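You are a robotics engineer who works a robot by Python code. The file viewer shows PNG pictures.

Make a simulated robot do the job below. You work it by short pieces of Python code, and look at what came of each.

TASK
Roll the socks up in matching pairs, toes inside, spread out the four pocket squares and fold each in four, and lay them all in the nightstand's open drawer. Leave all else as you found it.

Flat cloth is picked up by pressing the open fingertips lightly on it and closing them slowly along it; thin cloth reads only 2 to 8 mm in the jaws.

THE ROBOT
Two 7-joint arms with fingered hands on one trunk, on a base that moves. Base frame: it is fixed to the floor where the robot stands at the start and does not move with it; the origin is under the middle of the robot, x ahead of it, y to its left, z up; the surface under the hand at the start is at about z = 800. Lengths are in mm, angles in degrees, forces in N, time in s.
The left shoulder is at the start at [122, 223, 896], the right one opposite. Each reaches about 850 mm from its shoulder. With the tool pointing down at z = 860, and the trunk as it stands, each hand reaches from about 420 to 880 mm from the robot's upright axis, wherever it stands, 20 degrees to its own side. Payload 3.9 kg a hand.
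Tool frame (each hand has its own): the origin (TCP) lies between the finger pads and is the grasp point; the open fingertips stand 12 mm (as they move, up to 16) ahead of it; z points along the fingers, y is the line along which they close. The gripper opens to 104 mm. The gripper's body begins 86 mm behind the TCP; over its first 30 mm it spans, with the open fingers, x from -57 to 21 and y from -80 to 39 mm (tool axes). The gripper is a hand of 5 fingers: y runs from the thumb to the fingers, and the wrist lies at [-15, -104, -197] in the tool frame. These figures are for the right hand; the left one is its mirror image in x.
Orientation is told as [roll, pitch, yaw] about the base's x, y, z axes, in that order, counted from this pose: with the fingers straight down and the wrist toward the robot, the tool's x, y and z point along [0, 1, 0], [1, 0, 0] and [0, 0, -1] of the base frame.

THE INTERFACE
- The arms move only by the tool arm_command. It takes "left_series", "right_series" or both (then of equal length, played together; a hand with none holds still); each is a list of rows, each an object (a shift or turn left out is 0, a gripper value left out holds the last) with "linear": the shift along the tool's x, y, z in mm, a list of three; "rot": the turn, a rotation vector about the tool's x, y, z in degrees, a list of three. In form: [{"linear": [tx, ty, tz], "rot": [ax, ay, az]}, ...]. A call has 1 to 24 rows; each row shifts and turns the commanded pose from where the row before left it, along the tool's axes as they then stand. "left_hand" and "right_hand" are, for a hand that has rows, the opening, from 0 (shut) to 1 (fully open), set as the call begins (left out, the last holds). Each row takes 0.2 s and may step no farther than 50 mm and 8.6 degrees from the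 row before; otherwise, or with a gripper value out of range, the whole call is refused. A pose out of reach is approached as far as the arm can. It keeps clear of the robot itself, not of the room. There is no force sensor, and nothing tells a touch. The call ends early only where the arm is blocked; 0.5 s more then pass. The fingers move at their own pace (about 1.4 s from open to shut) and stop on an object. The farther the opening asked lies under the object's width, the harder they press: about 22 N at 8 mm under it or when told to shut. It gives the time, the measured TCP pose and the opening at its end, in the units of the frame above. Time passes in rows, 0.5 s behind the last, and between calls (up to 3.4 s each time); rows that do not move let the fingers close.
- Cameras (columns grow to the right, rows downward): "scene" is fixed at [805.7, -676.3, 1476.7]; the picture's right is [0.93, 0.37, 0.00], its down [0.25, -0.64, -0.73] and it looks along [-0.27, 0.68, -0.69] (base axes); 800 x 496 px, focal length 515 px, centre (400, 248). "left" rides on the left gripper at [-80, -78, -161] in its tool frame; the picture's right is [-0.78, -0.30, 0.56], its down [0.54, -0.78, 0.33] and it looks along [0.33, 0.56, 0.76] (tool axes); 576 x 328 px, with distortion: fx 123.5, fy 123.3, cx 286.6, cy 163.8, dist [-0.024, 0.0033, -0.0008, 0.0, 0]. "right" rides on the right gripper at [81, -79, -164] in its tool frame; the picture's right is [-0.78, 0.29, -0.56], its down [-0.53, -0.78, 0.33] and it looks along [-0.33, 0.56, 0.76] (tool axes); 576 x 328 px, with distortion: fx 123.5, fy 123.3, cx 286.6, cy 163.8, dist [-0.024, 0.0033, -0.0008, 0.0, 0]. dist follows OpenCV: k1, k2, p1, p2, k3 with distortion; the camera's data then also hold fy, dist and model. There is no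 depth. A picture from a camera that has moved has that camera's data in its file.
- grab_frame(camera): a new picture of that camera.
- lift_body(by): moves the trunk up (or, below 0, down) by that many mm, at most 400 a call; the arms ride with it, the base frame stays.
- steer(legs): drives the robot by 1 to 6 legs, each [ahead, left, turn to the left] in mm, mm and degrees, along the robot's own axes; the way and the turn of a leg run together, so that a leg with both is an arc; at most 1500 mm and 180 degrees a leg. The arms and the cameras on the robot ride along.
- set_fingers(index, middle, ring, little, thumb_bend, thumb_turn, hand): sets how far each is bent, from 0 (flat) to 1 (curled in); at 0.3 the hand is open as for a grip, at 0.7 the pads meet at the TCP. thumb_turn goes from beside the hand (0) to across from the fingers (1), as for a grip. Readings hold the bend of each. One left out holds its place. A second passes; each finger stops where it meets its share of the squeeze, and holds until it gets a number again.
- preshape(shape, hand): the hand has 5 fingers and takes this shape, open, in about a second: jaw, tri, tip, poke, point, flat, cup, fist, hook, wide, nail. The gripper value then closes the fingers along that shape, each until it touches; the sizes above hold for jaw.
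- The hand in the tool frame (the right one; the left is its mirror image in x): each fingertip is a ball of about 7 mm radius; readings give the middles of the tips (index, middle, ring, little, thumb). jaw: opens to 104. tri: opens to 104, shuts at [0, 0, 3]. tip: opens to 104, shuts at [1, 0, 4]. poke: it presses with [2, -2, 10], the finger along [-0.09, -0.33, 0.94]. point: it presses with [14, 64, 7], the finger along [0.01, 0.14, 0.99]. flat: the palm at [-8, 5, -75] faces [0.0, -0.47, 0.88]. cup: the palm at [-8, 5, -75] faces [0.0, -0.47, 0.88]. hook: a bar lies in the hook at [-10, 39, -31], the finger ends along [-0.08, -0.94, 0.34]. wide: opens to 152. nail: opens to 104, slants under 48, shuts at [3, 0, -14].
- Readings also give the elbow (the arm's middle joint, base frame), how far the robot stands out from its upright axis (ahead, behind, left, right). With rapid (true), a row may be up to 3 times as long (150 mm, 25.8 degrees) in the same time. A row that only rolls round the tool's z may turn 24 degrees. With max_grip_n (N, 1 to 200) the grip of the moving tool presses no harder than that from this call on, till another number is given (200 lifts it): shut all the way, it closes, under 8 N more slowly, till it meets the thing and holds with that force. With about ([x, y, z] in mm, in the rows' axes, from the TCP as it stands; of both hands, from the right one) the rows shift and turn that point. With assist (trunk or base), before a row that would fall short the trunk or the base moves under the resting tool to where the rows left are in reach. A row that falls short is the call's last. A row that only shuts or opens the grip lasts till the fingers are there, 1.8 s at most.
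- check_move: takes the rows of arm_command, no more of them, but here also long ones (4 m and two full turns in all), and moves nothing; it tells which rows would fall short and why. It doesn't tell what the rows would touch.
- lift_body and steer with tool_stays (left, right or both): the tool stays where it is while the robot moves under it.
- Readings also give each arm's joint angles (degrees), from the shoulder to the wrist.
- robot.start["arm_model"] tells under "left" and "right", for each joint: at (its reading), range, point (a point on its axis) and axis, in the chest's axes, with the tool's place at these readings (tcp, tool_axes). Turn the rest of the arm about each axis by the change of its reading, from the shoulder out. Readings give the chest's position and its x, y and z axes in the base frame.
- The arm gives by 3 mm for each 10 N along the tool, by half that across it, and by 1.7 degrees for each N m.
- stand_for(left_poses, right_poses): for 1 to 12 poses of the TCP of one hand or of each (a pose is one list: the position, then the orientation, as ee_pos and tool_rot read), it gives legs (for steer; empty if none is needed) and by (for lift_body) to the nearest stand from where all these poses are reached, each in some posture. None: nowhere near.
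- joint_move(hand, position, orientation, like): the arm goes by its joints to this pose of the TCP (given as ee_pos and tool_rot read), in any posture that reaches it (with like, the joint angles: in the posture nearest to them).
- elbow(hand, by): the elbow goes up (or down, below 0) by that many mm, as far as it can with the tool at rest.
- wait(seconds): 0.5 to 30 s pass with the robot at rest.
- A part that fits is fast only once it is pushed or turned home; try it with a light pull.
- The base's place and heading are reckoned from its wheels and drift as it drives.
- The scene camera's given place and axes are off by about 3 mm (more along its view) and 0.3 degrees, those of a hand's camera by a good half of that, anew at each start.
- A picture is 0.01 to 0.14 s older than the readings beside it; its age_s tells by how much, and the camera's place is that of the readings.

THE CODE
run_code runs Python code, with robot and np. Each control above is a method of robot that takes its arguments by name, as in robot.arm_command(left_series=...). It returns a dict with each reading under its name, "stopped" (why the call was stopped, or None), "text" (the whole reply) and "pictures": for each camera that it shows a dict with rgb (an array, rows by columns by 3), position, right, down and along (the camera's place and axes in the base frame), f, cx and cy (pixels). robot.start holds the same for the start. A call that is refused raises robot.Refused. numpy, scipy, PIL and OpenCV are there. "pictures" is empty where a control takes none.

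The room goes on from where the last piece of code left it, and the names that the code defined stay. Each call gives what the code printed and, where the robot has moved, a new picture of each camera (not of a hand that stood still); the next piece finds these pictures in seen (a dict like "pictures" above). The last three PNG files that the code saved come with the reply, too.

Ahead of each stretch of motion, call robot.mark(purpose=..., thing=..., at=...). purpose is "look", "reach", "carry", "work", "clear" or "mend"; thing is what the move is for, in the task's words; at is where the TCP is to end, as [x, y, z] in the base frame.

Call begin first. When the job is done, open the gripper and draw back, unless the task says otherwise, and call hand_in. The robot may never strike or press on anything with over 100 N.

Request:
begin()

```text
The code runs in /workdir/runs/start0.
t: 0.0
left_ee_pos: [472.6, 168.9, 983.3]
left_tool_rot: [0.0, 0.1, 0.1]
left_grip_width: 103.6
left_shape: jaw
left_bend: [0.3, 0.3, 0.3, 0.3, 0.3, 0.97]
left_fingertips: [[-6.0, 58.1, 3.2], [10.9, 59.0, 4.4], [28.0, 60.2, 0.2], [42.4, 57.4, -18.8], [0.1, -59.4, 1.8]]
left_joint angles: [137.4, 42.5, -57.5, 114.0, 90.4, -115.3, 68.8]
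left_elbow: [349.0, 432.0, 1008.0]
right_ee_pos: [470.2, -302.1, 957.3]
right_tool_rot: [0.0, 0.1, 0.0]
right_grip_width: 103.6
right_shape: jaw
right_bend: [0.3, 0.3, 0.3, 0.3, 0.3, 0.97]
right_fingertips: [[5.4, 58.4, 3.7], [-11.1, 59.1, 4.1], [-28.1, 59.6, 0.0], [-43.8, 57.3, -19.1], [0.3, -59.6, 2.5]]
right_joint angles: [121.8, 62.3, -42.0, 116.4, 87.6, -115.3, 48.1]
right_elbow: [282.0, -507.0, 935.0]
trunk travel left (down, up): [-50.0, 341.0]
robot x, y, heading: [0.6, 0.7, 0.0]
stands out: [550.0, 460.0, 510.0, 590.0]
chest position: [88.3, -0.5, 911.2]
chest axes: [[0.9161, 0.0002, -0.401], [0.0, 1.0, 0.0006], [0.401, -0.0005, 0.9161]]
at 0 s; pictures: scene, right, left
```

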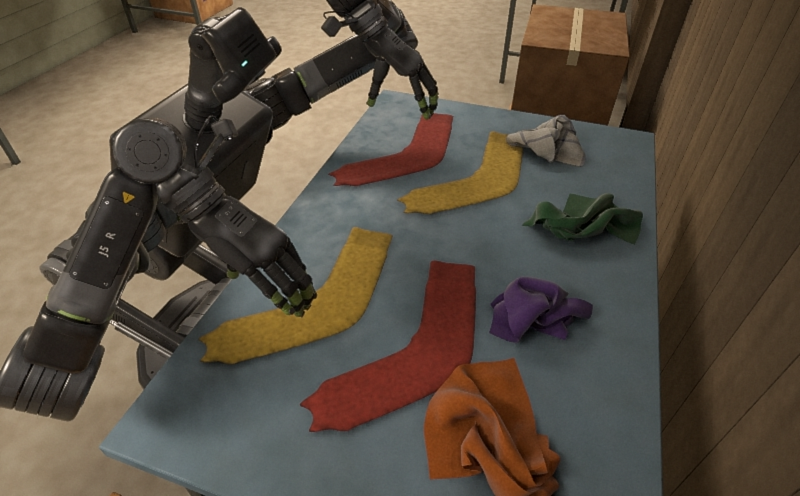

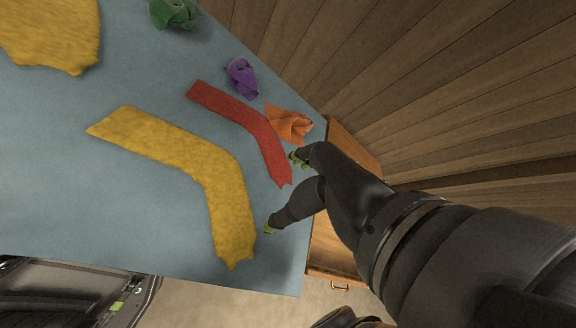

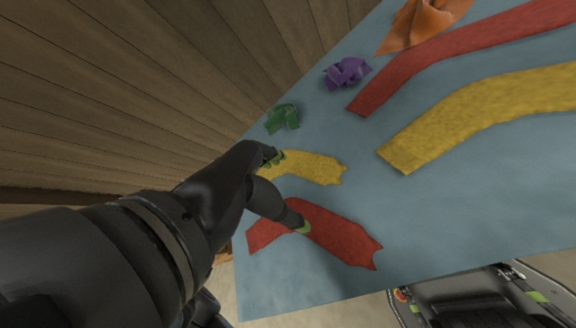

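```python
import numpy as np, cv2, os
from PIL import Image
print(robot.start.keys())
for k,v in robot.start['pictures'].items():
    print(k,{a:(b if a!='rgb' else b.shape) for a,b in v.items()})
print(robot.start['arm_model'])
print(robot.start['text'])
print([m for m in dir(robot) if not m.startswith('_')])
P0=robot.start['pictures']
for k in P0:
    im=Image.fromarray(P0[k]['rgb']); s=2 if k=='scene' else 3
    im.resize((im.width*s,im.height*s),Image.LANCZOS).save(f'{k}_big.png')
```

```text
dict_keys(['stopped', 'text', 't', 'left_ee_pos', 'left_tool_rot', 'left_grip_width', 'left_shape', 'left_bend', 'left_fingertips', 'left_joint angles', 'left_elbow', 'right_ee_pos', 'right_tool_rot', 'right_grip_width', 'right_shape', 'right_bend', 'right_fingertips', 'right_joint angles', 'right_elbow', 'trunk travel left (down, up)', 'robot x, y, heading', 'stands out', 'chest position', 'chest axes', 'pictures', 'arm_model'])
scene {'position': array([ 805.7, -676.3, 1476.7]), 'right': array([0.9307, 0.3658, 0.    ]), 'down': array([ 0.2508, -0.6381, -0.728 ]), 'along': array([-0.2663,  0.6775, -0.6856]), 'f': 514.8, 'cx': 400.0, 'cy': 248.0, 'age_s': 0.102, 'rgb': (496, 800, 3)}
right {'position': array([ 390.8, -220.8, 1120.7]), 'right': array([ 0.294 , -0.7771,  0.5565]), 'down': array([-0.7768, -0.5335, -0.3346]), 'along': array([ 0.5569, -0.3339, -0.7605]), 'f': 123.5, 'cx': 286.6, 'cy': 163.8, 'fy': 123.3, 'dist': array([-0.024 ,  0.0033, -0.0008,  0.    ,  0.    ]), 'model': 'radial', 'age_s': 0.091, 'rgb': (328, 576, 3)}
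left {'position': array([ 394.4,   88.6, 1144.8]), 'right': array([-0.2953, -0.7754, -0.5581]), 'down': array([-0.7767,  0.535 , -0.3323]), 'along': array([ 0.5562,  0.3354, -0.7604]), 'f': 123.5, 'cx': 286.6, 'cy': 163.8, 'fy': 123.3, 'dist': array([-0.024 ,  0.0033, -0.0008,  0.    ,  0.    ]), 'model': 'radial', 'age_s': 0.085, 'rgb': (328, 576, 3)}
{'left': {'at': [137.35, 42.5, -57.52, 113.99, 90.37, -115.33, 68.83], 'range': [[-66.0, 170.0], [-23.0, 147.0], [-147.0, 147.0], [2.0, 144.0], [-164.0, 164.0], [-115.0, 115.0], [-172.0, 172.0]], 'point': [[37.1, 154.1, -0.3], [37.2, 223.6, -0.3], [86.1, 290.0, 53.1], [200.1, 432.5, 193.4], [188.5, 358.3, 257.6], [144.7, 185.0, 359.3], [192.7, 185.0, 332.4]], 'axis': [[-0.0002, -1.0, 0.0005], [-0.7376, 0.0005, 0.6752], [-0.498, -0.6758, -0.5434], [0.8671, -0.3962, -0.3019], [0.2128, 0.8426, -0.4947], [-0.456, -0.3621, -0.813], [-0.8721, -0.0003, 0.4893]], 'slides': [False, False, False, False, False, False, False], 'tcp': [319.7, 170.0, 220.7], 'tool_axes': [[-0.0007, 1.0, -0.0007], [0.9156, 0.001, 0.4021], [0.4021, -0.0004, -0.9156]]}, 'right': {'at': [121.85, 62.3, -42.03, 116.45, 87.63, -115.32, 48.13], 'range': [[-66.0, 170.0], [-23.0, 147.0], [-147.0, 147.0], [2.0, 144.0], [-164.0, 164.0], [-115.0, 115.0], [-172.0, 172.0]], 'point': [[37.1, -153.0, -0.1], [37.1, -222.5, -0.1], [75.8, -309.6, 24.2], [168.3, -506.4, 99.7], [168.7, -454.3, 183.7], [152.7, -315.8, 334.9], [200.7, -315.9, 308.0]], 'axis': [[-0.0002, -1.0, 0.0005], [0.5302, -0.0006, -0.8479], [0.3939, -0.8854, 0.2469], [-0.9127, -0.3449, 0.2191], [-0.0779, 0.6733, 0.7352], [0.3631, -0.6676, 0.6499], [0.8726, -0.0008, -0.4884]], 'slides': [False, False, False, False, False, False, False], 'tcp': [327.8, -301.0, 196.4], 'tool_axes': [[0.0009, 1.0, -0.0001], [0.9152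, -0.0008, 0.403], [0.403, -0.0005, -0.9152]]}}
t: 0.0
left_ee_pos: [472.6, 168.9, 983.3]
left_tool_rot: [0.0, 0.1, 0.1]
left_grip_width: 103.6
left_shape: jaw
left_bend: [0.3, 0.3, 0.3, 0.3, 0.3, 0.97]
left_fingertips: [[-6.0, 58.1, 3.2], [10.9, 59.0, 4.4], [28.0, 60.2, 0.2], [42.4, 57.4, -18.8], [0.1, -59.4, 1.8]]
left_joint angles: [137.4, 42.5, -57.5, 114.0, 90.4, -115.3, 68.8]
left_elbow: [349.0, 432.0, 1008.0]
right_ee_pos: [470.2, -302.1, 957.3]
right_tool_rot: [0.0, 0.1, 0.0]
right_grip_width: 103.6
right_shape: jaw
right_bend: [0.3, 0.3, 0.3, 0.3, 0.3, 0.97]
right_fingertips: [[5.4, 58.4, 3.7], [-11.1, 59.1, 4.1], [-28.1, 59.6, 0.0], [-43.8, 57.3, -19.1], [0.3, -59.6, 2.5]]
right_joint angles: [121.8, 62.3, -42.0, 116.4, 87.6, -115.3, 48.1]
right_elbow: [282.0, -507.0, 935.0]
trunk travel left (down, up): [-50.0, 341.0]
robot x, y, heading: [0.6, 0.7, 0.0]
stands out: [550.0, 460.0, 510.0, 590.0]
chest position: [88.3, -0.5, 911.2]
chest axes: [[0.9161, 0.0002, -0.401], [0.0, 1.0, 0.0006], [0.401, -0.0005, 0.9161]]
['Refused', 'start']
at 0 s; pictures: scene_big.png, right_big.png, left_big.png
```

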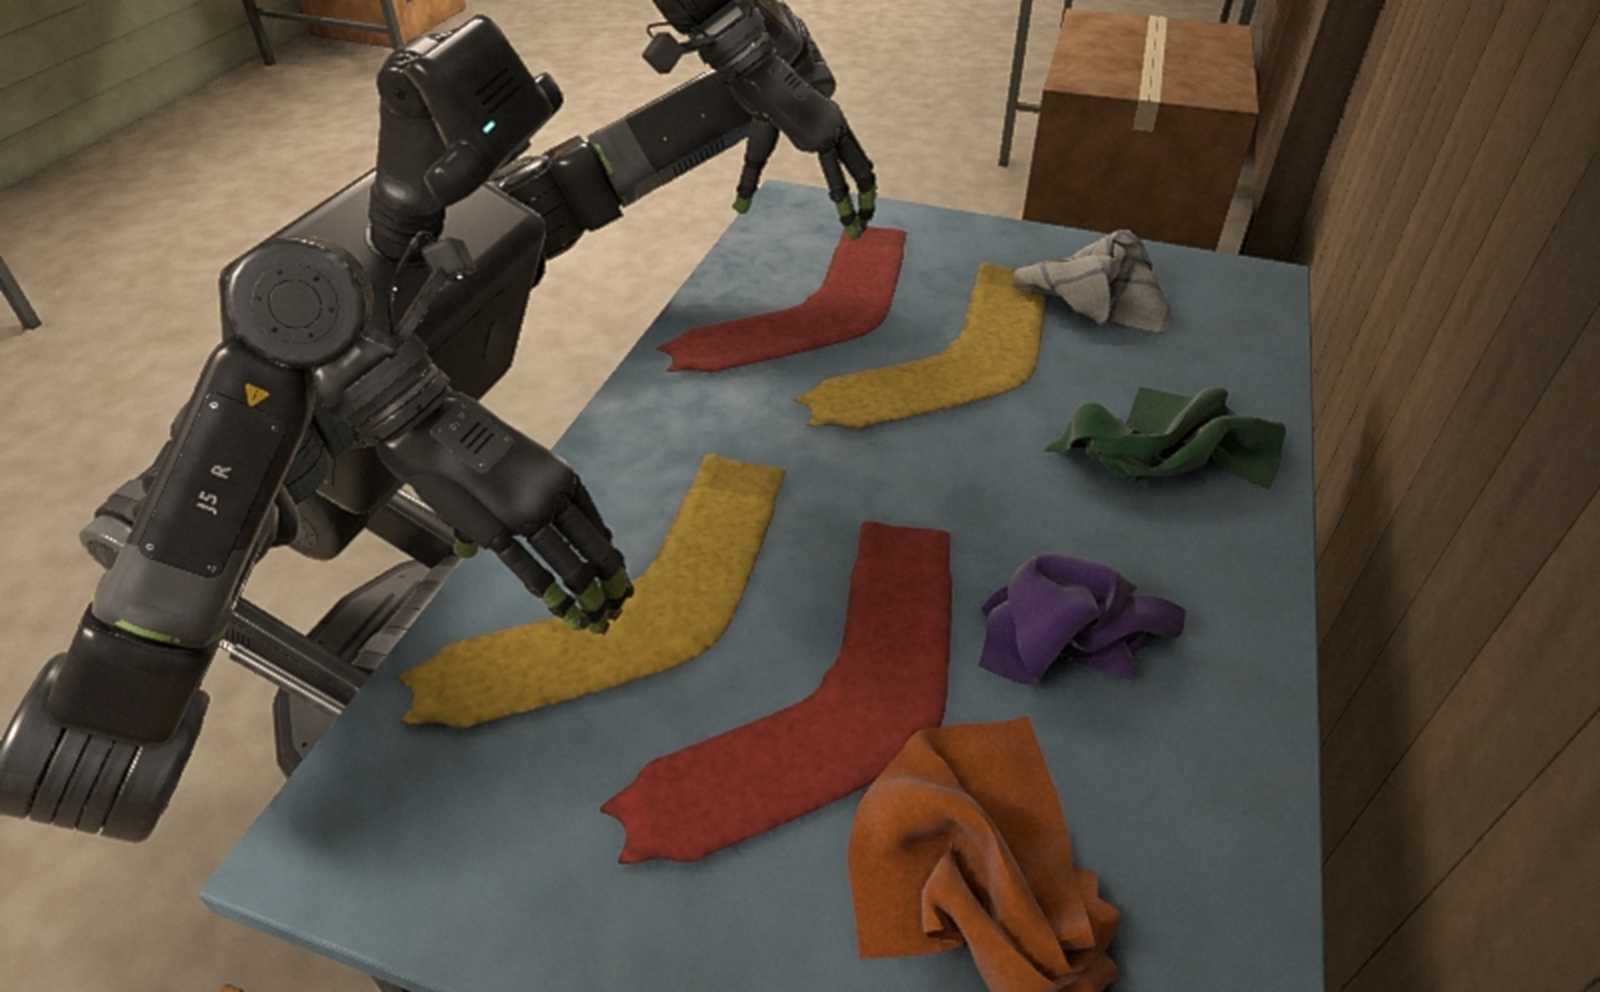

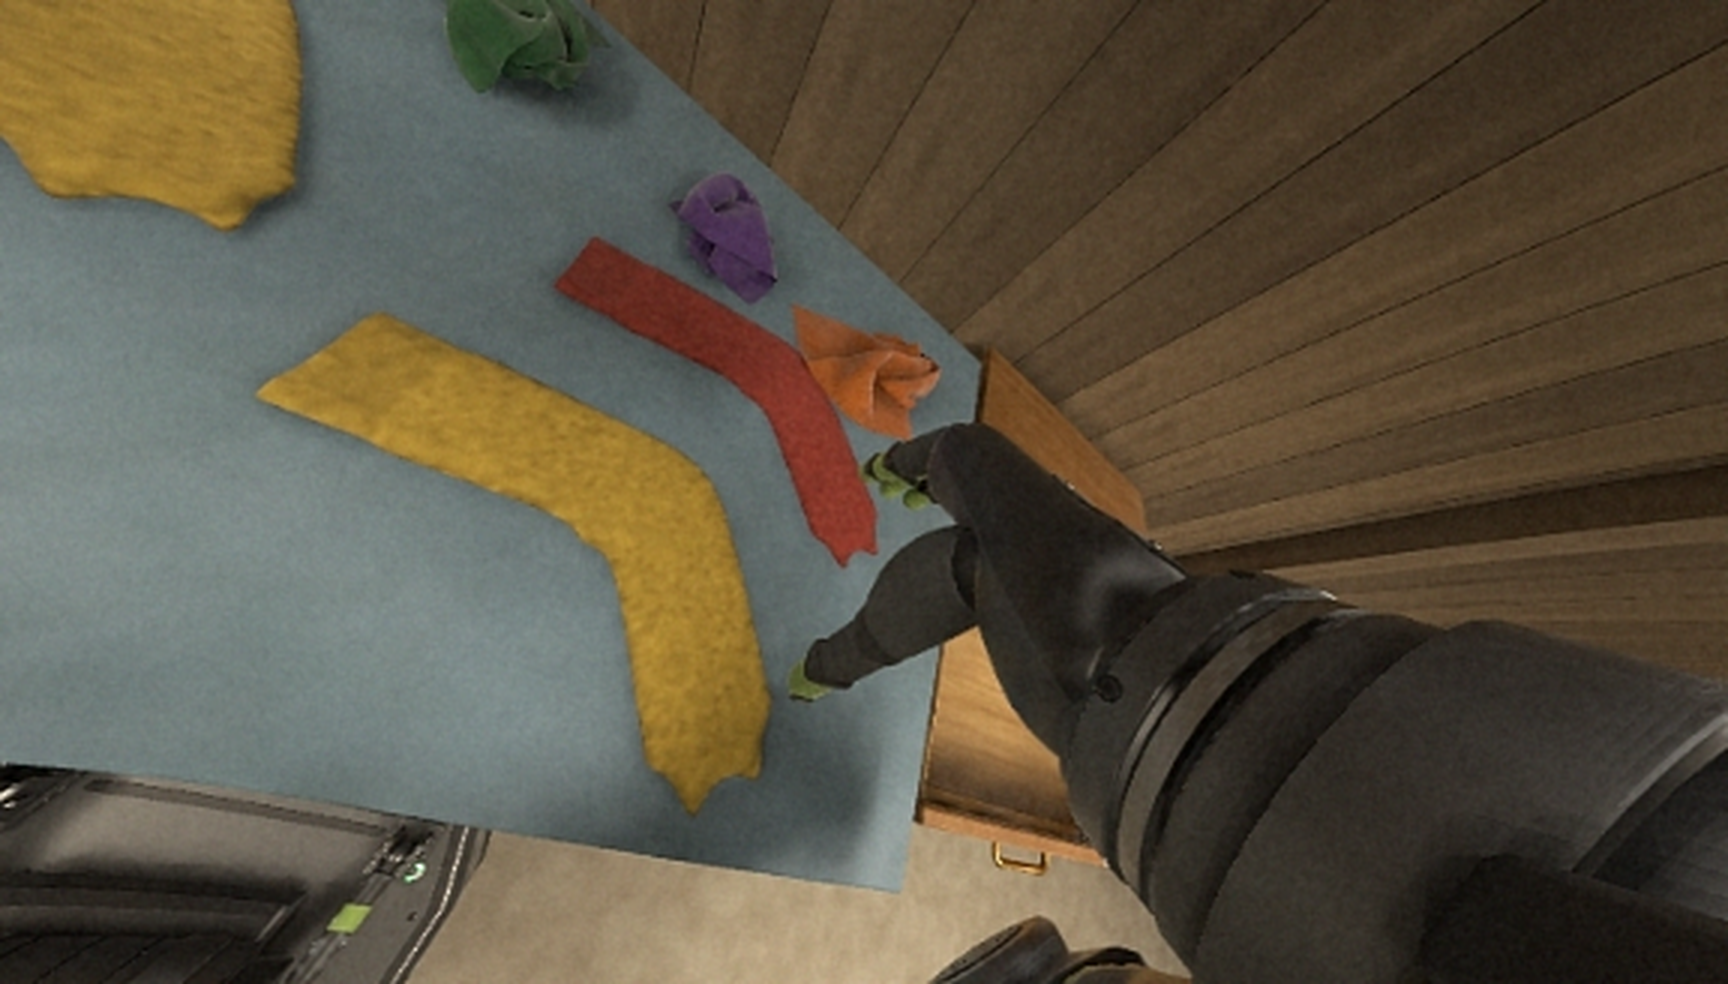

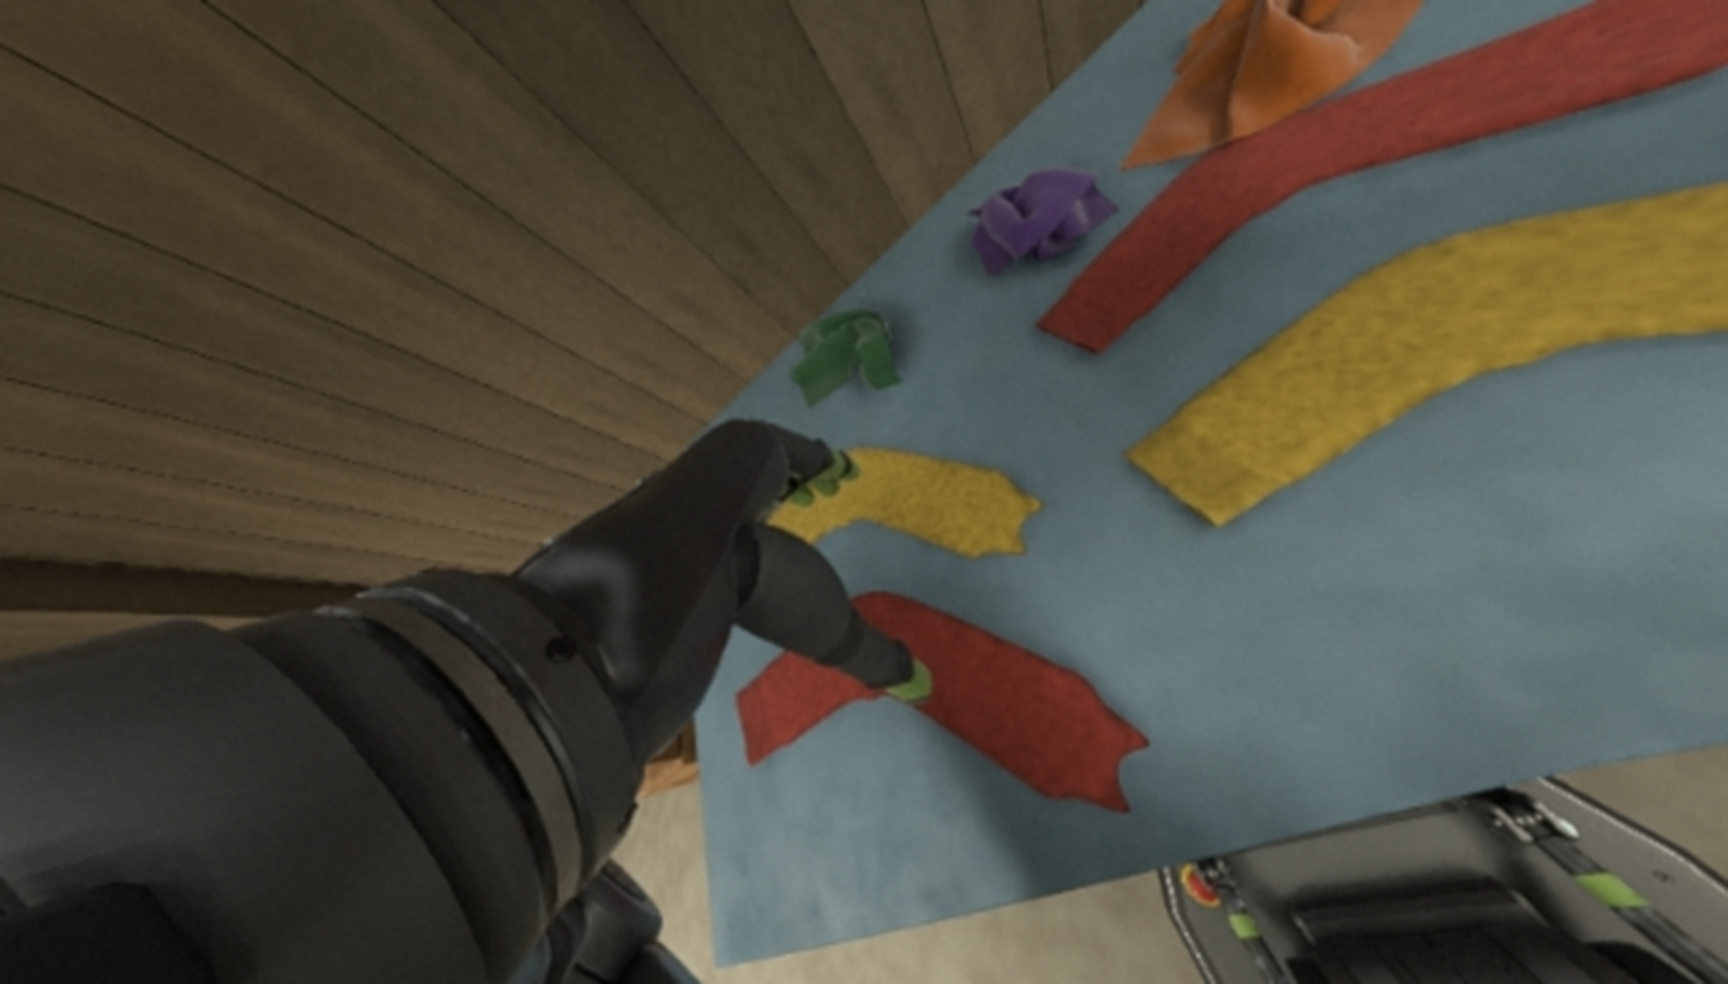

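```python
from scipy.spatial.transform import Rotation as Rot
from PIL import ImageDraw
def proj(c,P):
    P=np.asarray(P,float); d=P-np.asarray(c['position'])
    X=d@np.asarray(c['right']);Y=d@np.asarray(c['down']);Z=d@np.asarray(c['along'])
    Z=np.where(Z>1e-3,Z,np.nan)
    x=X/Z;y=Y/Z
    if 'dist' in c and c['dist'] is not None:
        k1,k2,p1,p2,k3=c['dist'];r2=x*x+y*y
        rad=1+k1*r2+k2*r2*r2+k3*r2**3
        x,y=x*rad+2*p1*x*y+p2*(r2+2*x*x), y*rad+p1*(r2+2*y*y)+2*p2*x*y
    return np.stack([c['f']*x+c['cx'],c.get('fy',c['f'])*y+c['cy']],-1)
def ray(c,u,v):
    xd=(u-c['cx'])/c['f'];yd=(v-c['cy'])/c.get('fy',c['f'])
    x,y=xd,yd
    if 'dist' in c and c['dist'] is not None:
        k1,k2,p1,p2,k3=c['dist']
        for _ in range(50):
            r2=x*x+y*y;rad=1+k1*r2+k2*r2*r2+k3*r2**3
            x,y=(xd-(2*p1*x*y+p2*(r2+2*x*x)))/rad,(yd-(p1*(r2+2*y*y)+2*p2*x*y))/rad
    d=x*np.asarray(c['right'])+y*np.asarray(c['down'])+np.asarray(c['along'])
    return np.asarray(c['position'],float),d/np.linalg.norm(d)
def onz(c,u,v,z=800):
    o,d=ray(c,u,v);return o+d*(z-o[2])/d[2]
def tri(*obs):
    A=np.zeros((3,3));b=np.zeros(3);rs=[]
    for c,u,v in obs:
        o,d=ray(c,u,v);M=np.eye(3)-np.outer(d,d);A+=M;b+=M@o;rs.append((o,M))
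    p=np.linalg.solve(A,b)
    return p.round(1),[round(float(np.linalg.norm(M@(p-o))),1) for o,M in rs]
def top(c,x0=280,x1=1000,y0=-600,y1=600,z=800,s=1.3,grid=50,name=None):
    # picture: up = +x, left = +y
    W=int((y1-y0)*s);H=int((x1-x0)*s)
    uu,vv=np.meshgrid(np.arange(W),np.arange(H))
    P=np.stack([x1-vv/s,y1-uu/s,np.full(uu.shape,z)],-1)
    q=np.nan_to_num(proj(c,P),nan=-10).astype(np.float32)
    im=cv2.remap(np.ascontiguousarray(c['rgb']),q[...,0],q[...,1],cv2.INTER_CUBIC)
    im=Image.fromarray(im)
    if grid:
        d=ImageDraw.Draw(im,'RGBA')
        for x in range(int(np.ceil(x0/grid))*grid,int(x1)+1,grid):
            v=(x1-x)*s;d.line([(0,v),(W,v)],fill=(255,255,255,50));d.text((2,v),str(x),fill=(255,255,0))
        for y in range(int(np.ceil(y0/grid))*grid,int(y1)+1,grid):
            u=(y1-y)*s;d.line([(u,0),(u,H)],fill=(255,255,255,50));d.text((u+2,2),str(y),fill=(255,255,0))
    if name: im.save(name)
    return im
for k in P0: top(P0[k],name=f'top_{k}.png')
S=P0['scene'];L=P0['left'];R=P0['right']
print(tri((S,706/2,455/2),(R,259/3,394/3),(L,1218/3,526/3)))
print(tri((S,785/2,468/2),(R,378/3,313/3),(L,1129/3,457/3)))
print(tri((S,862/2,521/2),(R,556/3,287/3),(L,1099/3,353/3)))
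print(tri((S,950/2,532/2),(R,594/3,237/3),(L,1037/3,326/3)))
print(tri((S,200/2,895/2),(R,901/3,891/3)))
print(tri((S,767/2,180/2),(L,716/3,966/3)))
```

```text
(array([442. ,  -4.6, 815. ]), [2.1, 2.2, 0.9])
(array([517.5,   6.7, 812.1]), [4.8, 2.3, 3.1])
(array([613. , -35.4, 813.8]), [2.9, 2.6, 0.9])
(array([688.6, -16.3, 809.2]), [4.7, 1.6, 3.2])
(array([ 309.1, -524.7,  801. ]), [0.2, 0.2])
(array([276.4, 541.4, 821.5]), [2.4, 2.4])
at 0 s; pictures: top_scene.png, top_right.png, top_left.png
```

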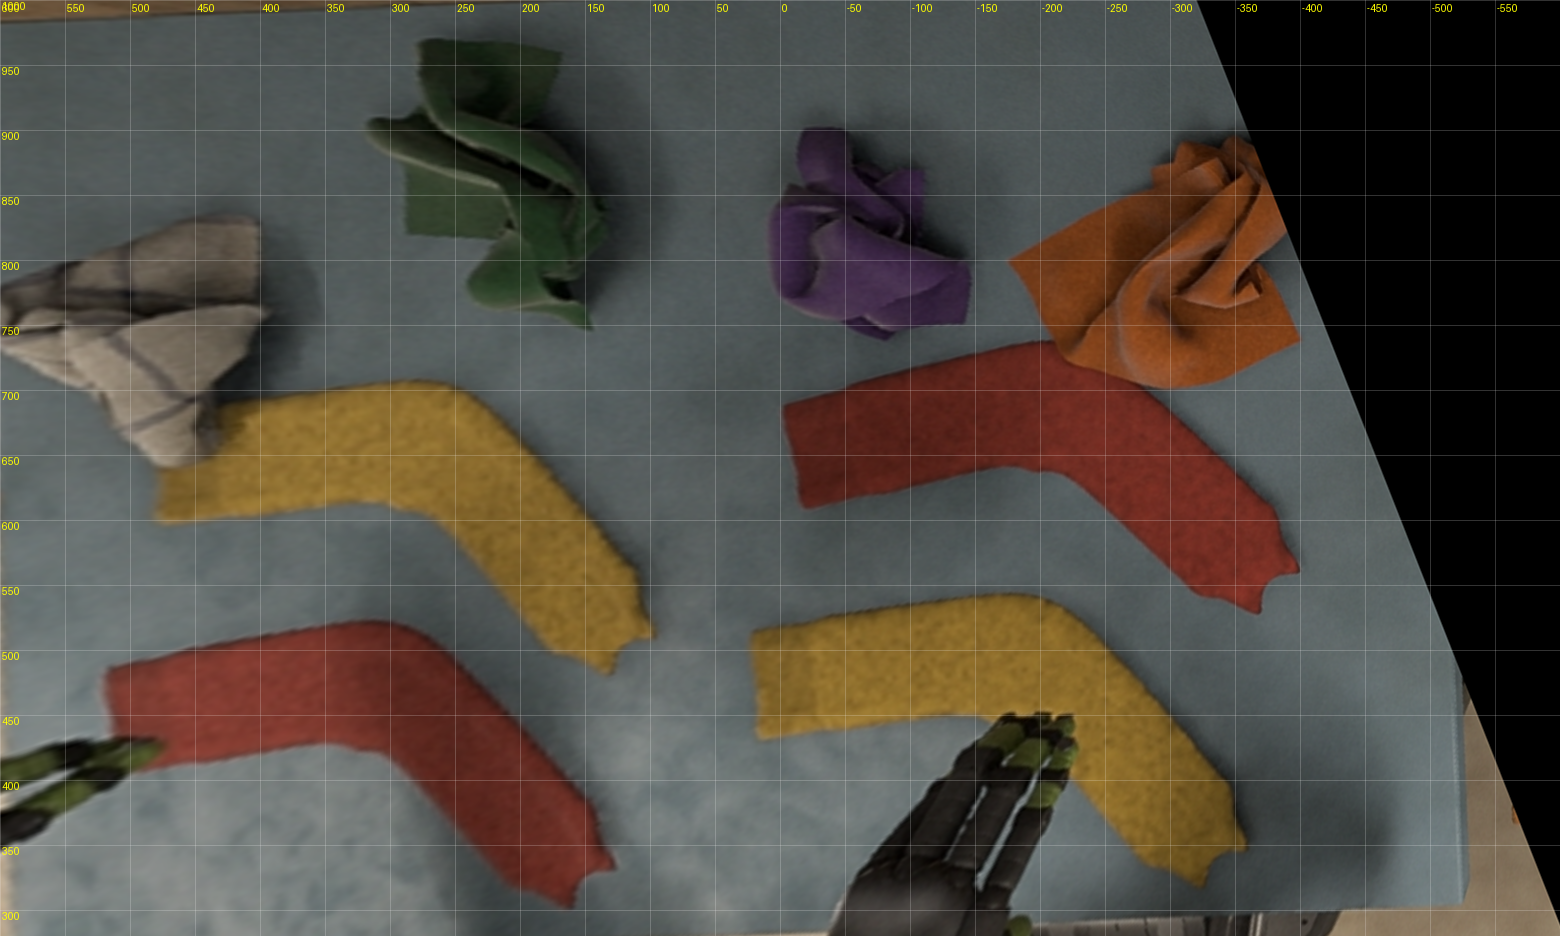

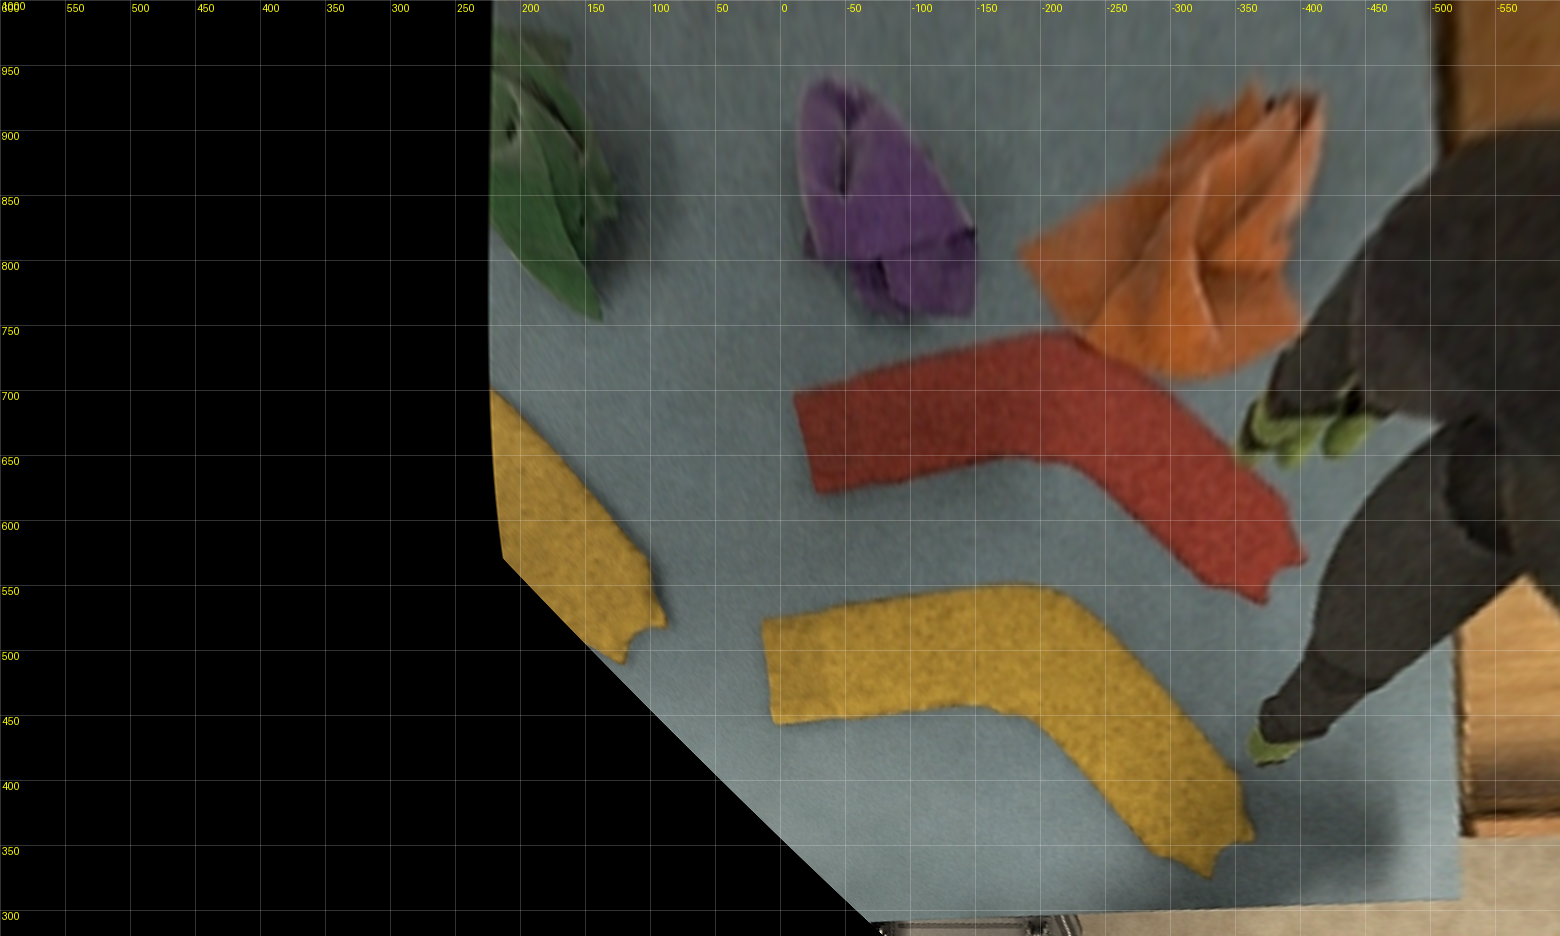

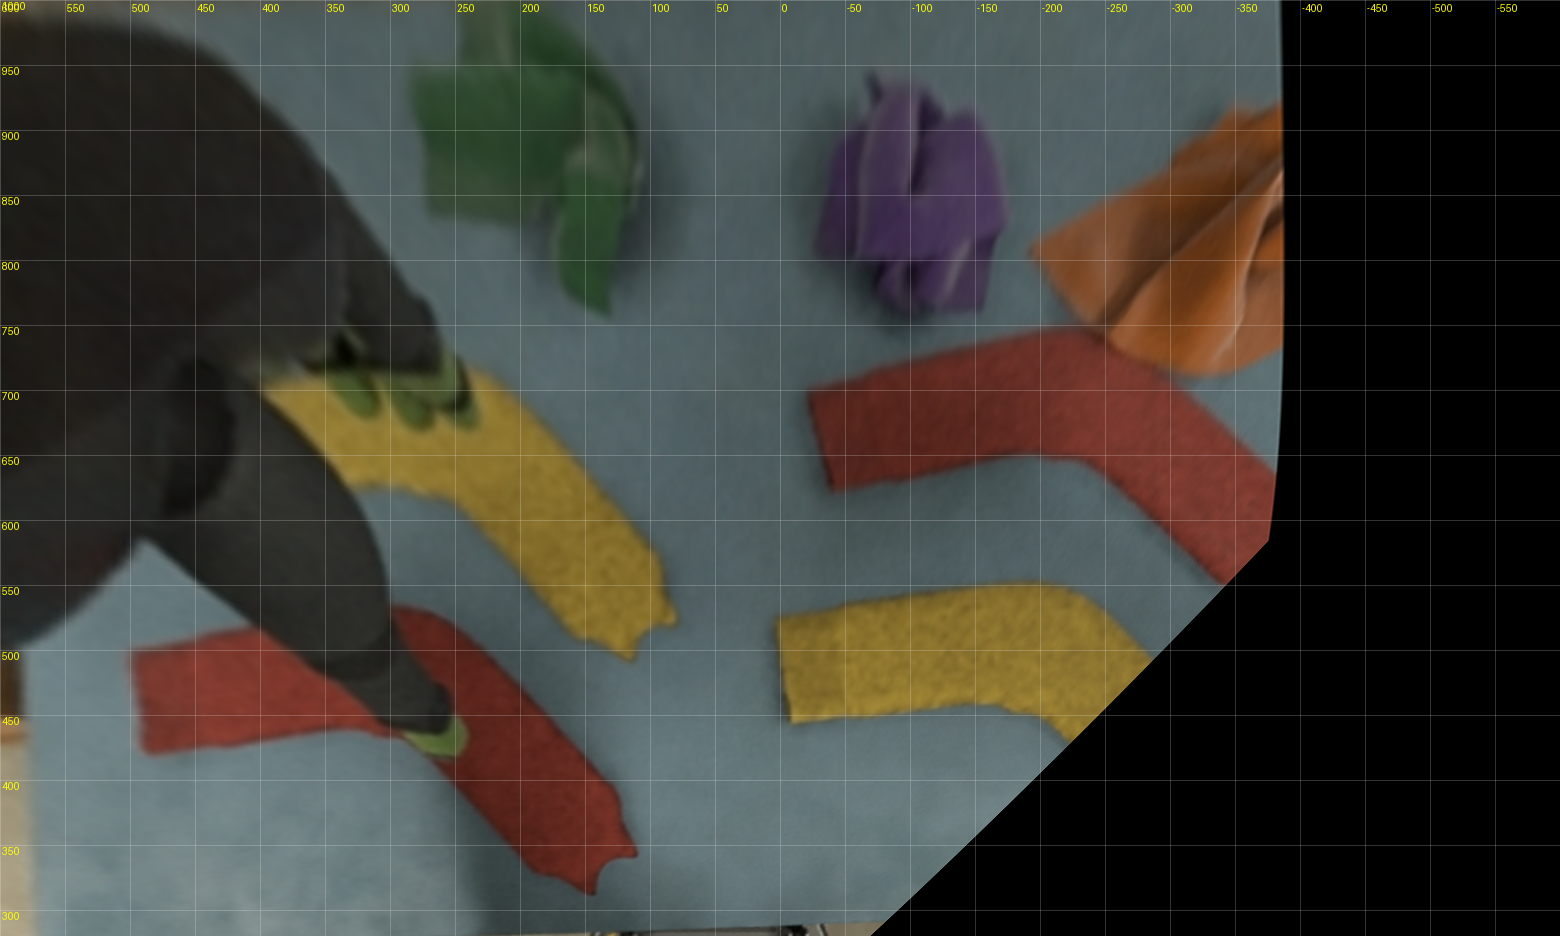

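```python
import time
from scipy.optimize import least_squares
def t2p(c,u,v): return proj(c,[1000-v/1.3,600-u/1.3,800])
F=[dict(S=(758,739),R=(774,724),L=(791,723)),dict(S=(751,632),R=(762,620),L=(776,619)),dict(S=(803,509),R=(818,494),L=(833,491)),
dict(S=(783,406),R=(794,396),L=(807,391)),dict(S=(655,636),R=(667,624),L=(677,622)),dict(S=(611,675),R=(623,663),L=(632,661)),
dict(S=(616,867),L=(638,855)),dict(S=(572,908),L=(595,895)),dict(S=(1248,847),R=(1255,837)),dict(S=(1204,887),R=(1212,878)),
dict(S=(1299,570),R=(1306,559)),dict(S=(1259,613),R=(1267,603)),dict(S=(104,671),L=(130,652))]
C0=dict(S=S,R=R,L=L)
def pert(c,p):
    c=dict(c);Q=Rot.from_rotvec(np.radians(p[3:6])).as_matrix()
    c['position']=np.asarray(c['position'])+p[:3]
    for k in('right','down','along'):c[k]=Q@np.asarray(c[k])
    return c
def res(p):
    cs={k:pert(C0[k],p[6*i:6*i+6]) for i,k in enumerate('SRL')};z=p[18];r=[]
    for j,f in enumerate(F):
        X=[p[19+2*j],p[20+2*j],z]
        for k,(u,v) in f.items(): r+=list((proj(cs[k],X)-t2p(C0[k],u,v))/0.5)
    sg=np.array([2.5]*3+[.25]*3+([1.2]*3+[.15]*3)*2)
    return np.r_[r,p[:18]/sg]
p0=np.r_[np.zeros(18),810,np.array([[1000-f['S'][1]/1.3,600-f['S'][0]/1.3] for f in F]).ravel()]
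o=least_squares(res,p0);p=o.x
cov=np.linalg.inv(o.jac.T@o.jac)
print(p[:18].reshape(3,6).round(2),p[18],np.sqrt(cov[18,18]),o.cost);print(p[19:].reshape(-1,2).round(1))
SCP=p[:6].copy()
def avg(cam,n=4):
    fs=[robot.grab_frame(camera=cam)['pictures'][cam] for _ in range(n)]
    c=dict(fs[-1]);c['rgb']=np.mean([f['rgb'] for f in fs],0).round().astype(np.uint8)
    return pert(c,SCP) if cam=='scene' else c
t=time.time();S1=avg('scene');print(time.time()-t)
r=robot.grab_frame(camera='scene');print(r['text'])
top(S1,z=p[18],name='top.png')
```

```text
[[ 0.02  1.52 -2.23 -0.29  0.03 -0.16]
 [-0.18 -1.54  2.15 -0.02 -0.05 -0.01]
 [ 0.17  1.19 -1.64  0.13  0.01  0.04]] 807.8746504834963 1.5573995741828817 21.096256748193777
[[ 441.9   -1.5]
 [ 520.8    7.8]
 [ 615.   -34. ]
 [ 691.2  -16.2]
 [ 518.3   80.2]
 [ 488.9  113.4]
 [ 344.   110.3]
 [ 313.9  142.6]
 [ 356.7 -365.5]
 [ 326.2 -332.2]
 [ 566.3 -404.8]
 [ 533.7 -374.5]
 [ 494.8  491. ]]
2.8537216186523438
taken
at 0 s; pictures: top.png
```

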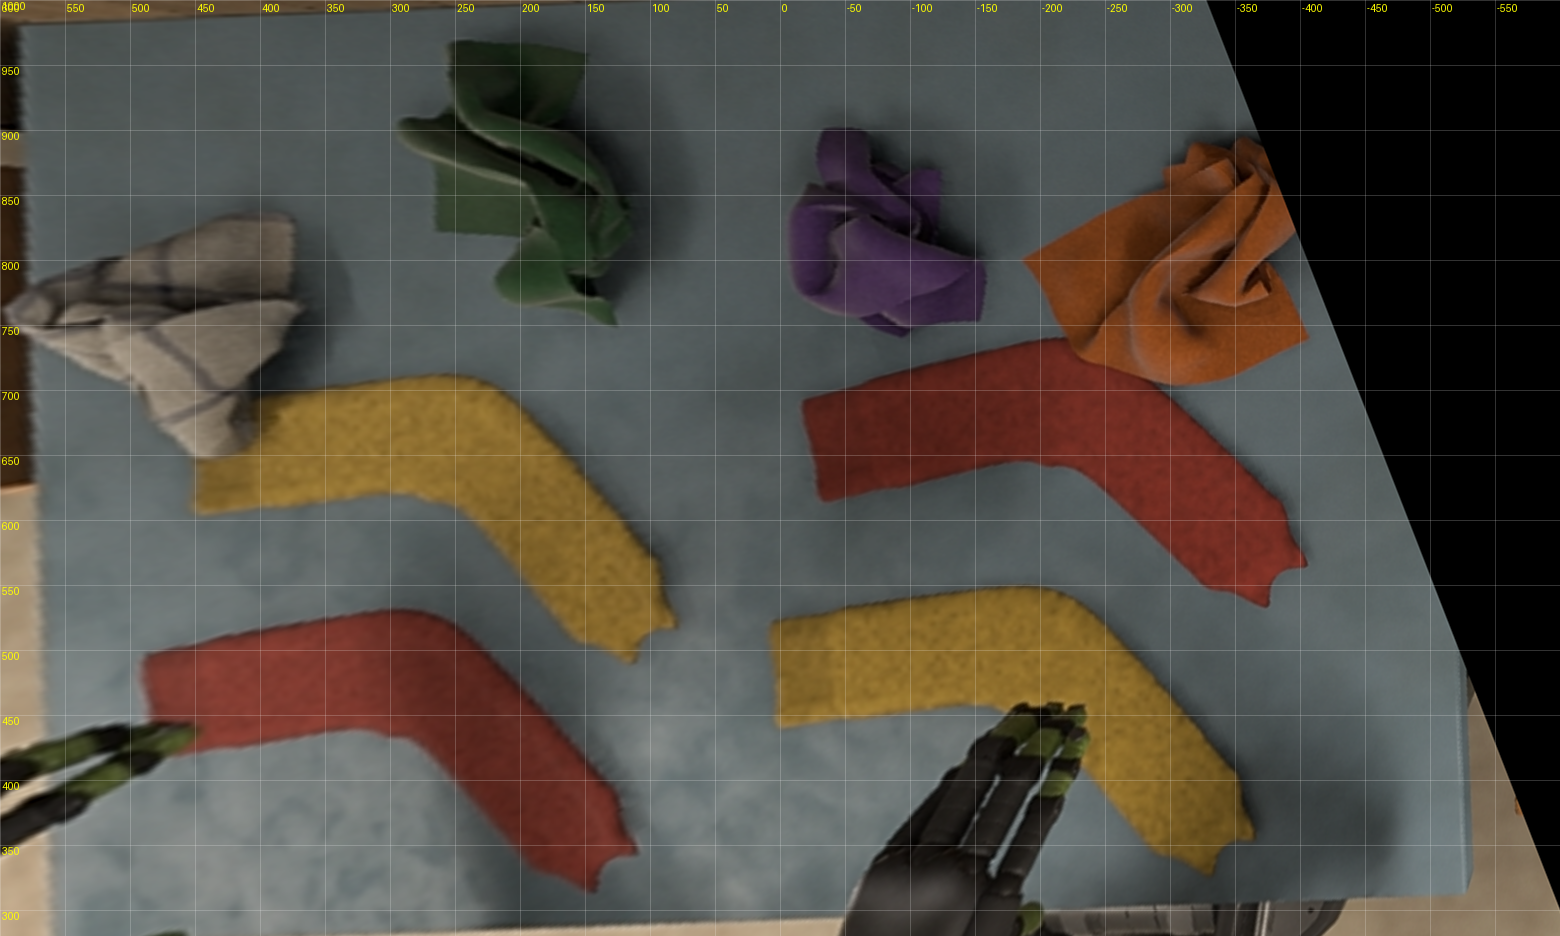

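```python
R0=np.array([[0,1,0],[1,0,0],[0,0,-1]],float).T
def rpy2R(rpy): return Rot.from_euler('xyz',rpy,degrees=True).as_matrix()@R0
def R2rpy(M): return Rot.from_matrix(M@R0.T).as_euler('xyz',degrees=True)
def ori(yaw,tilt=0,side=0):
    # yaw: heading of tool y ; tilt>0: wrist goes forward over the fingers (tips point back); side: about heading axis
    return Rot.from_euler('z',yaw,degrees=True).as_matrix()@Rot.from_euler('x',side,degrees=True).as_matrix()@Rot.from_euler('y',tilt,degrees=True).as_matrix()@R0
AM=robot.start['arm_model']
def fk(h,q,full=False):
    m=AM[h];M=np.eye(3);t=np.zeros(3);pts=[]
    for i in range(7):
        a=np.array(m['axis'][i]);pt=np.array(m['point'][i]);pts.append(M@pt+t)
        Q=Rot.from_rotvec(a/np.linalg.norm(a)*np.radians(q[i]-m['at'][i])).as_matrix()
        t=t+M@(pt-Q@pt);M=M@Q
    P=M@np.array(m['tcp'])+t;T=M@np.array(m['tool_axes']).T
    return (P,T,pts) if full else (P,T)
def chest(r=None):
    r=r or ST;return np.array(r['chest position']),np.array(r['chest axes']).T
def ik(h,P,T,q0=None,ch=None,w=0.02):
    cp,cR=ch or chest();Pc=cR.T@(np.asarray(P)-cp);Tc=cR.T@T
    rg=np.array(AM[h]['range']);q0=np.clip(np.array(q0 if q0 is not None else ST[h+'_joint angles']),rg[:,0]+.6,rg[:,1]-.6)
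    mid=rg.mean(1);hw=(rg[:,1]-rg[:,0])/2
    def f(q):
        a,b=fk(h,q)
        return np.r_[a-Pc,np.degrees(Rot.from_matrix(b@Tc.T).as_rotvec())*3,w*(q-q0),1.0*((q-mid)/hw)**6]
    o=least_squares(f,q0,bounds=(rg[:,0]+.5,rg[:,1]-.5))
    e=o.fun;_,_,pts=fk(h,o.x,True)
    return o.x.round(0),round(float(np.linalg.norm(e[:3])),1),round(float(np.linalg.norm(e[3:6])/3),1),(cR@pts[3]+cp).round(0)
ST=robot.start
CMD={h:(np.array(ST[h+'_ee_pos']),rpy2R(ST[h+'_tool_rot'])) for h in('left','right')}
def show(r):
    print('t',r['t'],'stopped',r['stopped'])
    for h in('left','right'):
        if h+'_ee_pos' in r:
            e=np.array(r[h+'_ee_pos'])-CMD[h][0]
            print(h,r[h+'_ee_pos'],r[h+'_tool_rot'],'w',r[h+'_grip_width'],'err',e.round(1),'bend',r[h+'_bend'],'q',np.round(r[h+'_joint angles']).astype(int).tolist())
def rows_of(h,poses,start=None):
    P,T=start or CMD[h];out=[]
    for P2,T2 in poses:
        out.append({'linear':(T.T@(np.asarray(P2,float)-P)).round(3).tolist(),'rot':np.degrees(Rot.from_matrix(T.T@T2).as_rotvec()).round(3).tolist()})
        P,T=np.asarray(P2,float),T2
    return out
def seg(a,b,n):
    rv=Rot.from_matrix(a[1].T@b[1]).as_rotvec()
    return [(np.asarray(a[0])+(np.asarray(b[0])-np.asarray(a[0]))*k/n,a[1]@Rot.from_rotvec(rv*k/n).as_matrix()) for k in range(1,n+1)]
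def nseg(a,b,step,rstep):
    return max(1,int(np.ceil(max(np.linalg.norm(np.asarray(b[0])-a[0])/step,np.degrees(Rot.from_matrix(a[1].T@b[1]).magnitude())/rstep)-1e-6)))
def plan(left=None,right=None,step=40,rstep=8):
    W={h:[CMD[h]]+[(np.asarray(p,float),T) for p,T in w] for h,w in(('left',left),('right',right)) if w}
    K=max(len(w) for w in W.values())
    for h in W: W[h]+= [W[h][-1]]*(K-len(W[h]))
    out={h:[] for h in W}
    for k in range(1,K):
        s=step[k-1] if isinstance(step,(list,tuple)) else step
        n=max(nseg(W[h][k-1],W[h][k],s,rstep) for h in W)
        for h in W: out[h]+=seg(W[h][k-1],W[h][k],n)
    return out
LOG=[]
def play(ps,lg=None,rg=None,quiet=False,**kw):
    global ST
    n=len(next(iter(ps.values())));i=0
    nc=int(np.ceil(n/24));per=int(np.ceil(n/nc))
    while i<n:
        a={h+'_series':rows_of(h,ps[h][i:i+per]) for h in ps}
        if i==0:
            if lg is not None:a['left_hand']=float(lg)
            if rg is not None:a['right_hand']=float(rg)
        r=robot.arm_command(**a,**kw);ST=r;LOG.append(r)
        for h in ps: CMD[h]=ps[h][min(i+per,n)-1]
        if r['stopped']:
            show(r);print(r['text'][:600])
            for h in ps: CMD[h]=(np.array(r[h+'_ee_pos']),rpy2R(r[h+'_tool_rot']))
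            raise RuntimeError('stopped')
        i+=per
    if not quiet:show(r)
    return r
def go(left=None,right=None,lg=None,rg=None,step=40,rstep=8,quiet=False,**kw):
    return play(plan(left,right,step,rstep),lg,rg,quiet,**kw)
def check(left=None,right=None):
    a={h+'_series':rows_of(h,w) for h,w in(('left',left),('right',right)) if w}
    r=robot.check_move(**a);print(r['text']);return r
def sync(r):
    global ST
    ST=r
    for h in CMD: CMD[h]=(np.array(r[h+'_ee_pos']),rpy2R(r[h+'_tool_rot']))
cp,cR=chest()
for dz in(0,120,240):
    print('dz',dz)
    ch=(cp+[0,0,dz],cR)
    for h,P,T in [('left',[650,380,815],ori(-85)),('right',[550,140,815],ori(45)),('left',[487,-70,815],ori(-85)),('right',[387,-308,815],ori(45)),
                  ('right',[350,-340,815],ori(45,-30)),('right',[400,-300,830],ori(45,60)),('right',[490,-100,830],ori(95,60)),('right',[490,-100,830],ori(95,-30)),('right',[500,-720,720],ori(-20))]:
        print(h,P,ik(h,P,T,ch=ch))
```

```text
dz 0
left [650, 380, 815] (array([ 115.,   43.,  -59.,   40.,  104., -108.,  -79.]), 0.0, 0.0, array([374., 432., 913.]))
right [550, 140, 815] (array([113.,   3., -68.,  90.,  66., -83.,  38.]), 0.0, 0.0, array([ 451., -224.,  900.]))
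left [487, -70, 815] (array([108.,  17., -61., 101.,  91., -80.,  -2.]), 0.0, 0.0, array([441., 300., 873.]))
right [387, -308, 815] (array([117.,  99., -66., 133., 114., -73.,  -7.]), 0.0, 0.0, array([  89., -550.,  903.]))
right [350, -340, 815] (array([  35.,   34.,   64.,  134.,  109., -114.,  -12.]), 0.0, 0.0, array([ 183., -420.,  641.]))
right [400, -300, 830] (array([ 144.,   52., -105.,  111.,  115., -114.,   13.]), 0.0, 0.0, array([ 313., -469., 1002.]))
right [490, -100, 830] (array([ 134.,   13.,  -92.,   94.,  104., -113.,  -16.]), 0.0, 0.0, array([ 426., -276., 1008.]))
right [490, -100, 830] (array([ 73.,  34., -18., 107., 111., -88., -35.]), 0.0, 0.0, array([ 344., -401.,  731.]))
right [500, -720, 720] (array([ 97.,  92., -71.,  66.,  93., -56.,  -6.]), 0.0, 0.0, array([ 132., -551.,  900.]))
dz 120
left [650, 380, 815] (array([ 99.,  45., -54.,  47., 102., -98., -83.]), 0.0, 0.0, array([359., 444., 965.]))
right [550, 140, 815] (array([ 99.,   6., -75.,  94.,  53., -76.,  40.]), 0.0, 0.0, array([ 442., -236.,  942.]))
left [487, -70, 815] (array([ 98.,  21., -72., 105.,  81., -68.,  -5.]), 0.0, 0.0, array([425., 321., 937.]))
right [387, -308, 815] (array([106., 104., -85., 138.,  98., -51., -14.]), 0.0, 0.0, array([  63., -546., 1025.]))
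right [350, -340, 815] (array([ 149.,  140., -120.,  132.,  119.,  -60.,  -57.]), 0.0, 0.0, array([ -66., -447.,  868.]))
right [400, -300, 830] (array([ 114.,   55.,  -91.,  115.,   97., -112.,   16.]), 0.0, 0.0, array([ 327., -479., 1019.]))
right [490, -100, 830] (array([ 118.,   13.,  -95.,   98.,   90., -108.,  -11.]), 0.0, 0.0, array([ 445., -279., 1041.]))
right [490, -100, 830] (array([ 57.,  36., -20., 106., 107., -82., -51.]), 0.0, 0.0, array([ 286., -410.,  802.]))
right [500, -720, 720] (array([ 81.,  89., -77.,  63., 105., -36., -11.]), 0.0, 0.0, array([ 148., -550., 1005.]))
dz 240
left [650, 380, 815] (array([ 88.,  41., -52.,  39.,  99., -90., -94.]), 0.0, 0.0, array([ 359.,  426., 1035.]))
right [550, 140, 815] (array([ 87.,   6., -81.,  90.,  41., -65.,  39.]), 0.0, 0.0, array([ 417., -239.,  993.]))
left [487, -70, 815] (array([ 89.,  22., -83., 101.,  73., -55., -10.]), 0.0, 0.0, array([ 407.,  326., 1010.]))
right [387, -308, 815] (array([ 83.,  97., -91., 133.,  77., -28., -10.]), 0.0, 0.0, array([ 103., -551., 1147.]))
right [350, -340, 815] (array([  72.,  107., -106.,  121.,   31.,   34.,   21.]), 0.0, 0.0, array([  62., -543., 1182.]))
right [400, -300, 830] (array([  94.,   53.,  -87.,  111.,   80., -104.,   14.]), 0.0, 0.0, array([ 324., -473., 1066.]))
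right [490, -100, 830] (array([ 103.,   12.,  -98.,   94.,   74., -103.,  -12.]), 0.0, 0.0, array([ 441., -274., 1074.]))
right [490, -100, 830] (array([ 47.,  35., -25.,  98., 104., -77., -69.]), 0.0, 0.0, array([ 248., -405.,  893.]))
right [500, -720, 720] (array([ 44.,  73., -39.,  49., 104., -31., -23.]), 0.0, 0.0, array([ 175., -532., 1040.]))
at 0 s; pictures: none, as the robot has not moved
```

```python
robot.mark(purpose='reach',thing='yellow sock',at=[550,140,815])
t=time.time()
r=robot.lift_body(by=170,tool_stays='both');sync(r);print(r['text']);print(time.time()-t)
```

```text
t: 3.1
left_ee_pos: [472.3, 168.8, 982.1]
left_tool_rot: [0.1, 0.2, 0.1]
left_grip_width: 103.6
left_shape: jaw
left_bend: [0.3, 0.3, 0.3, 0.3, 0.3, 0.97]
left_fingertips: [[-6.0, 58.1, 3.2], [10.9, 59.0, 4.4], [28.0, 60.2, 0.2], [42.4, 57.4, -18.8], [0.1, -59.4, 1.8]]
left_joint angles: [99.9, 50.2, -77.8, 122.5, 65.2, -89.6, 70.1]
left_elbow: [265.0, 462.0, 1118.0]
right_ee_pos: [470.0, -301.8, 955.9]
right_tool_rot: [0.1, 0.2, 0.0]
right_grip_width: 103.6
right_shape: jaw
right_bend: [0.3, 0.3, 0.3, 0.3, 0.3, 0.97]
right_fingertips: [[5.4, 58.4, 3.7], [-11.1, 59.1, 4.1], [-28.1, 59.6, 0.0], [-43.8, 57.3, -19.1], [0.3, -59.6, 2.5]]
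right_joint angles: [81.6, 71.1, -61.8, 121.8, 65.8, -80.1, 48.8]
right_elbow: [162.0, -527.0, 1077.0]
trunk travel left (down, up): [-220.0, 171.0]
robot x, y, heading: [0.6, 0.7, 0.0]
stands out: [550.0, 410.0, 530.0, 600.0]
chest position: [2.3, -0.6, 1102.3]
chest axes: [[0.9941, 0.0001, -0.1088], [0.0, 1.0, 0.0005], [0.1088, -0.0005, 0.9941]]
3.466531753540039
at 3 s; pictures: scene
```

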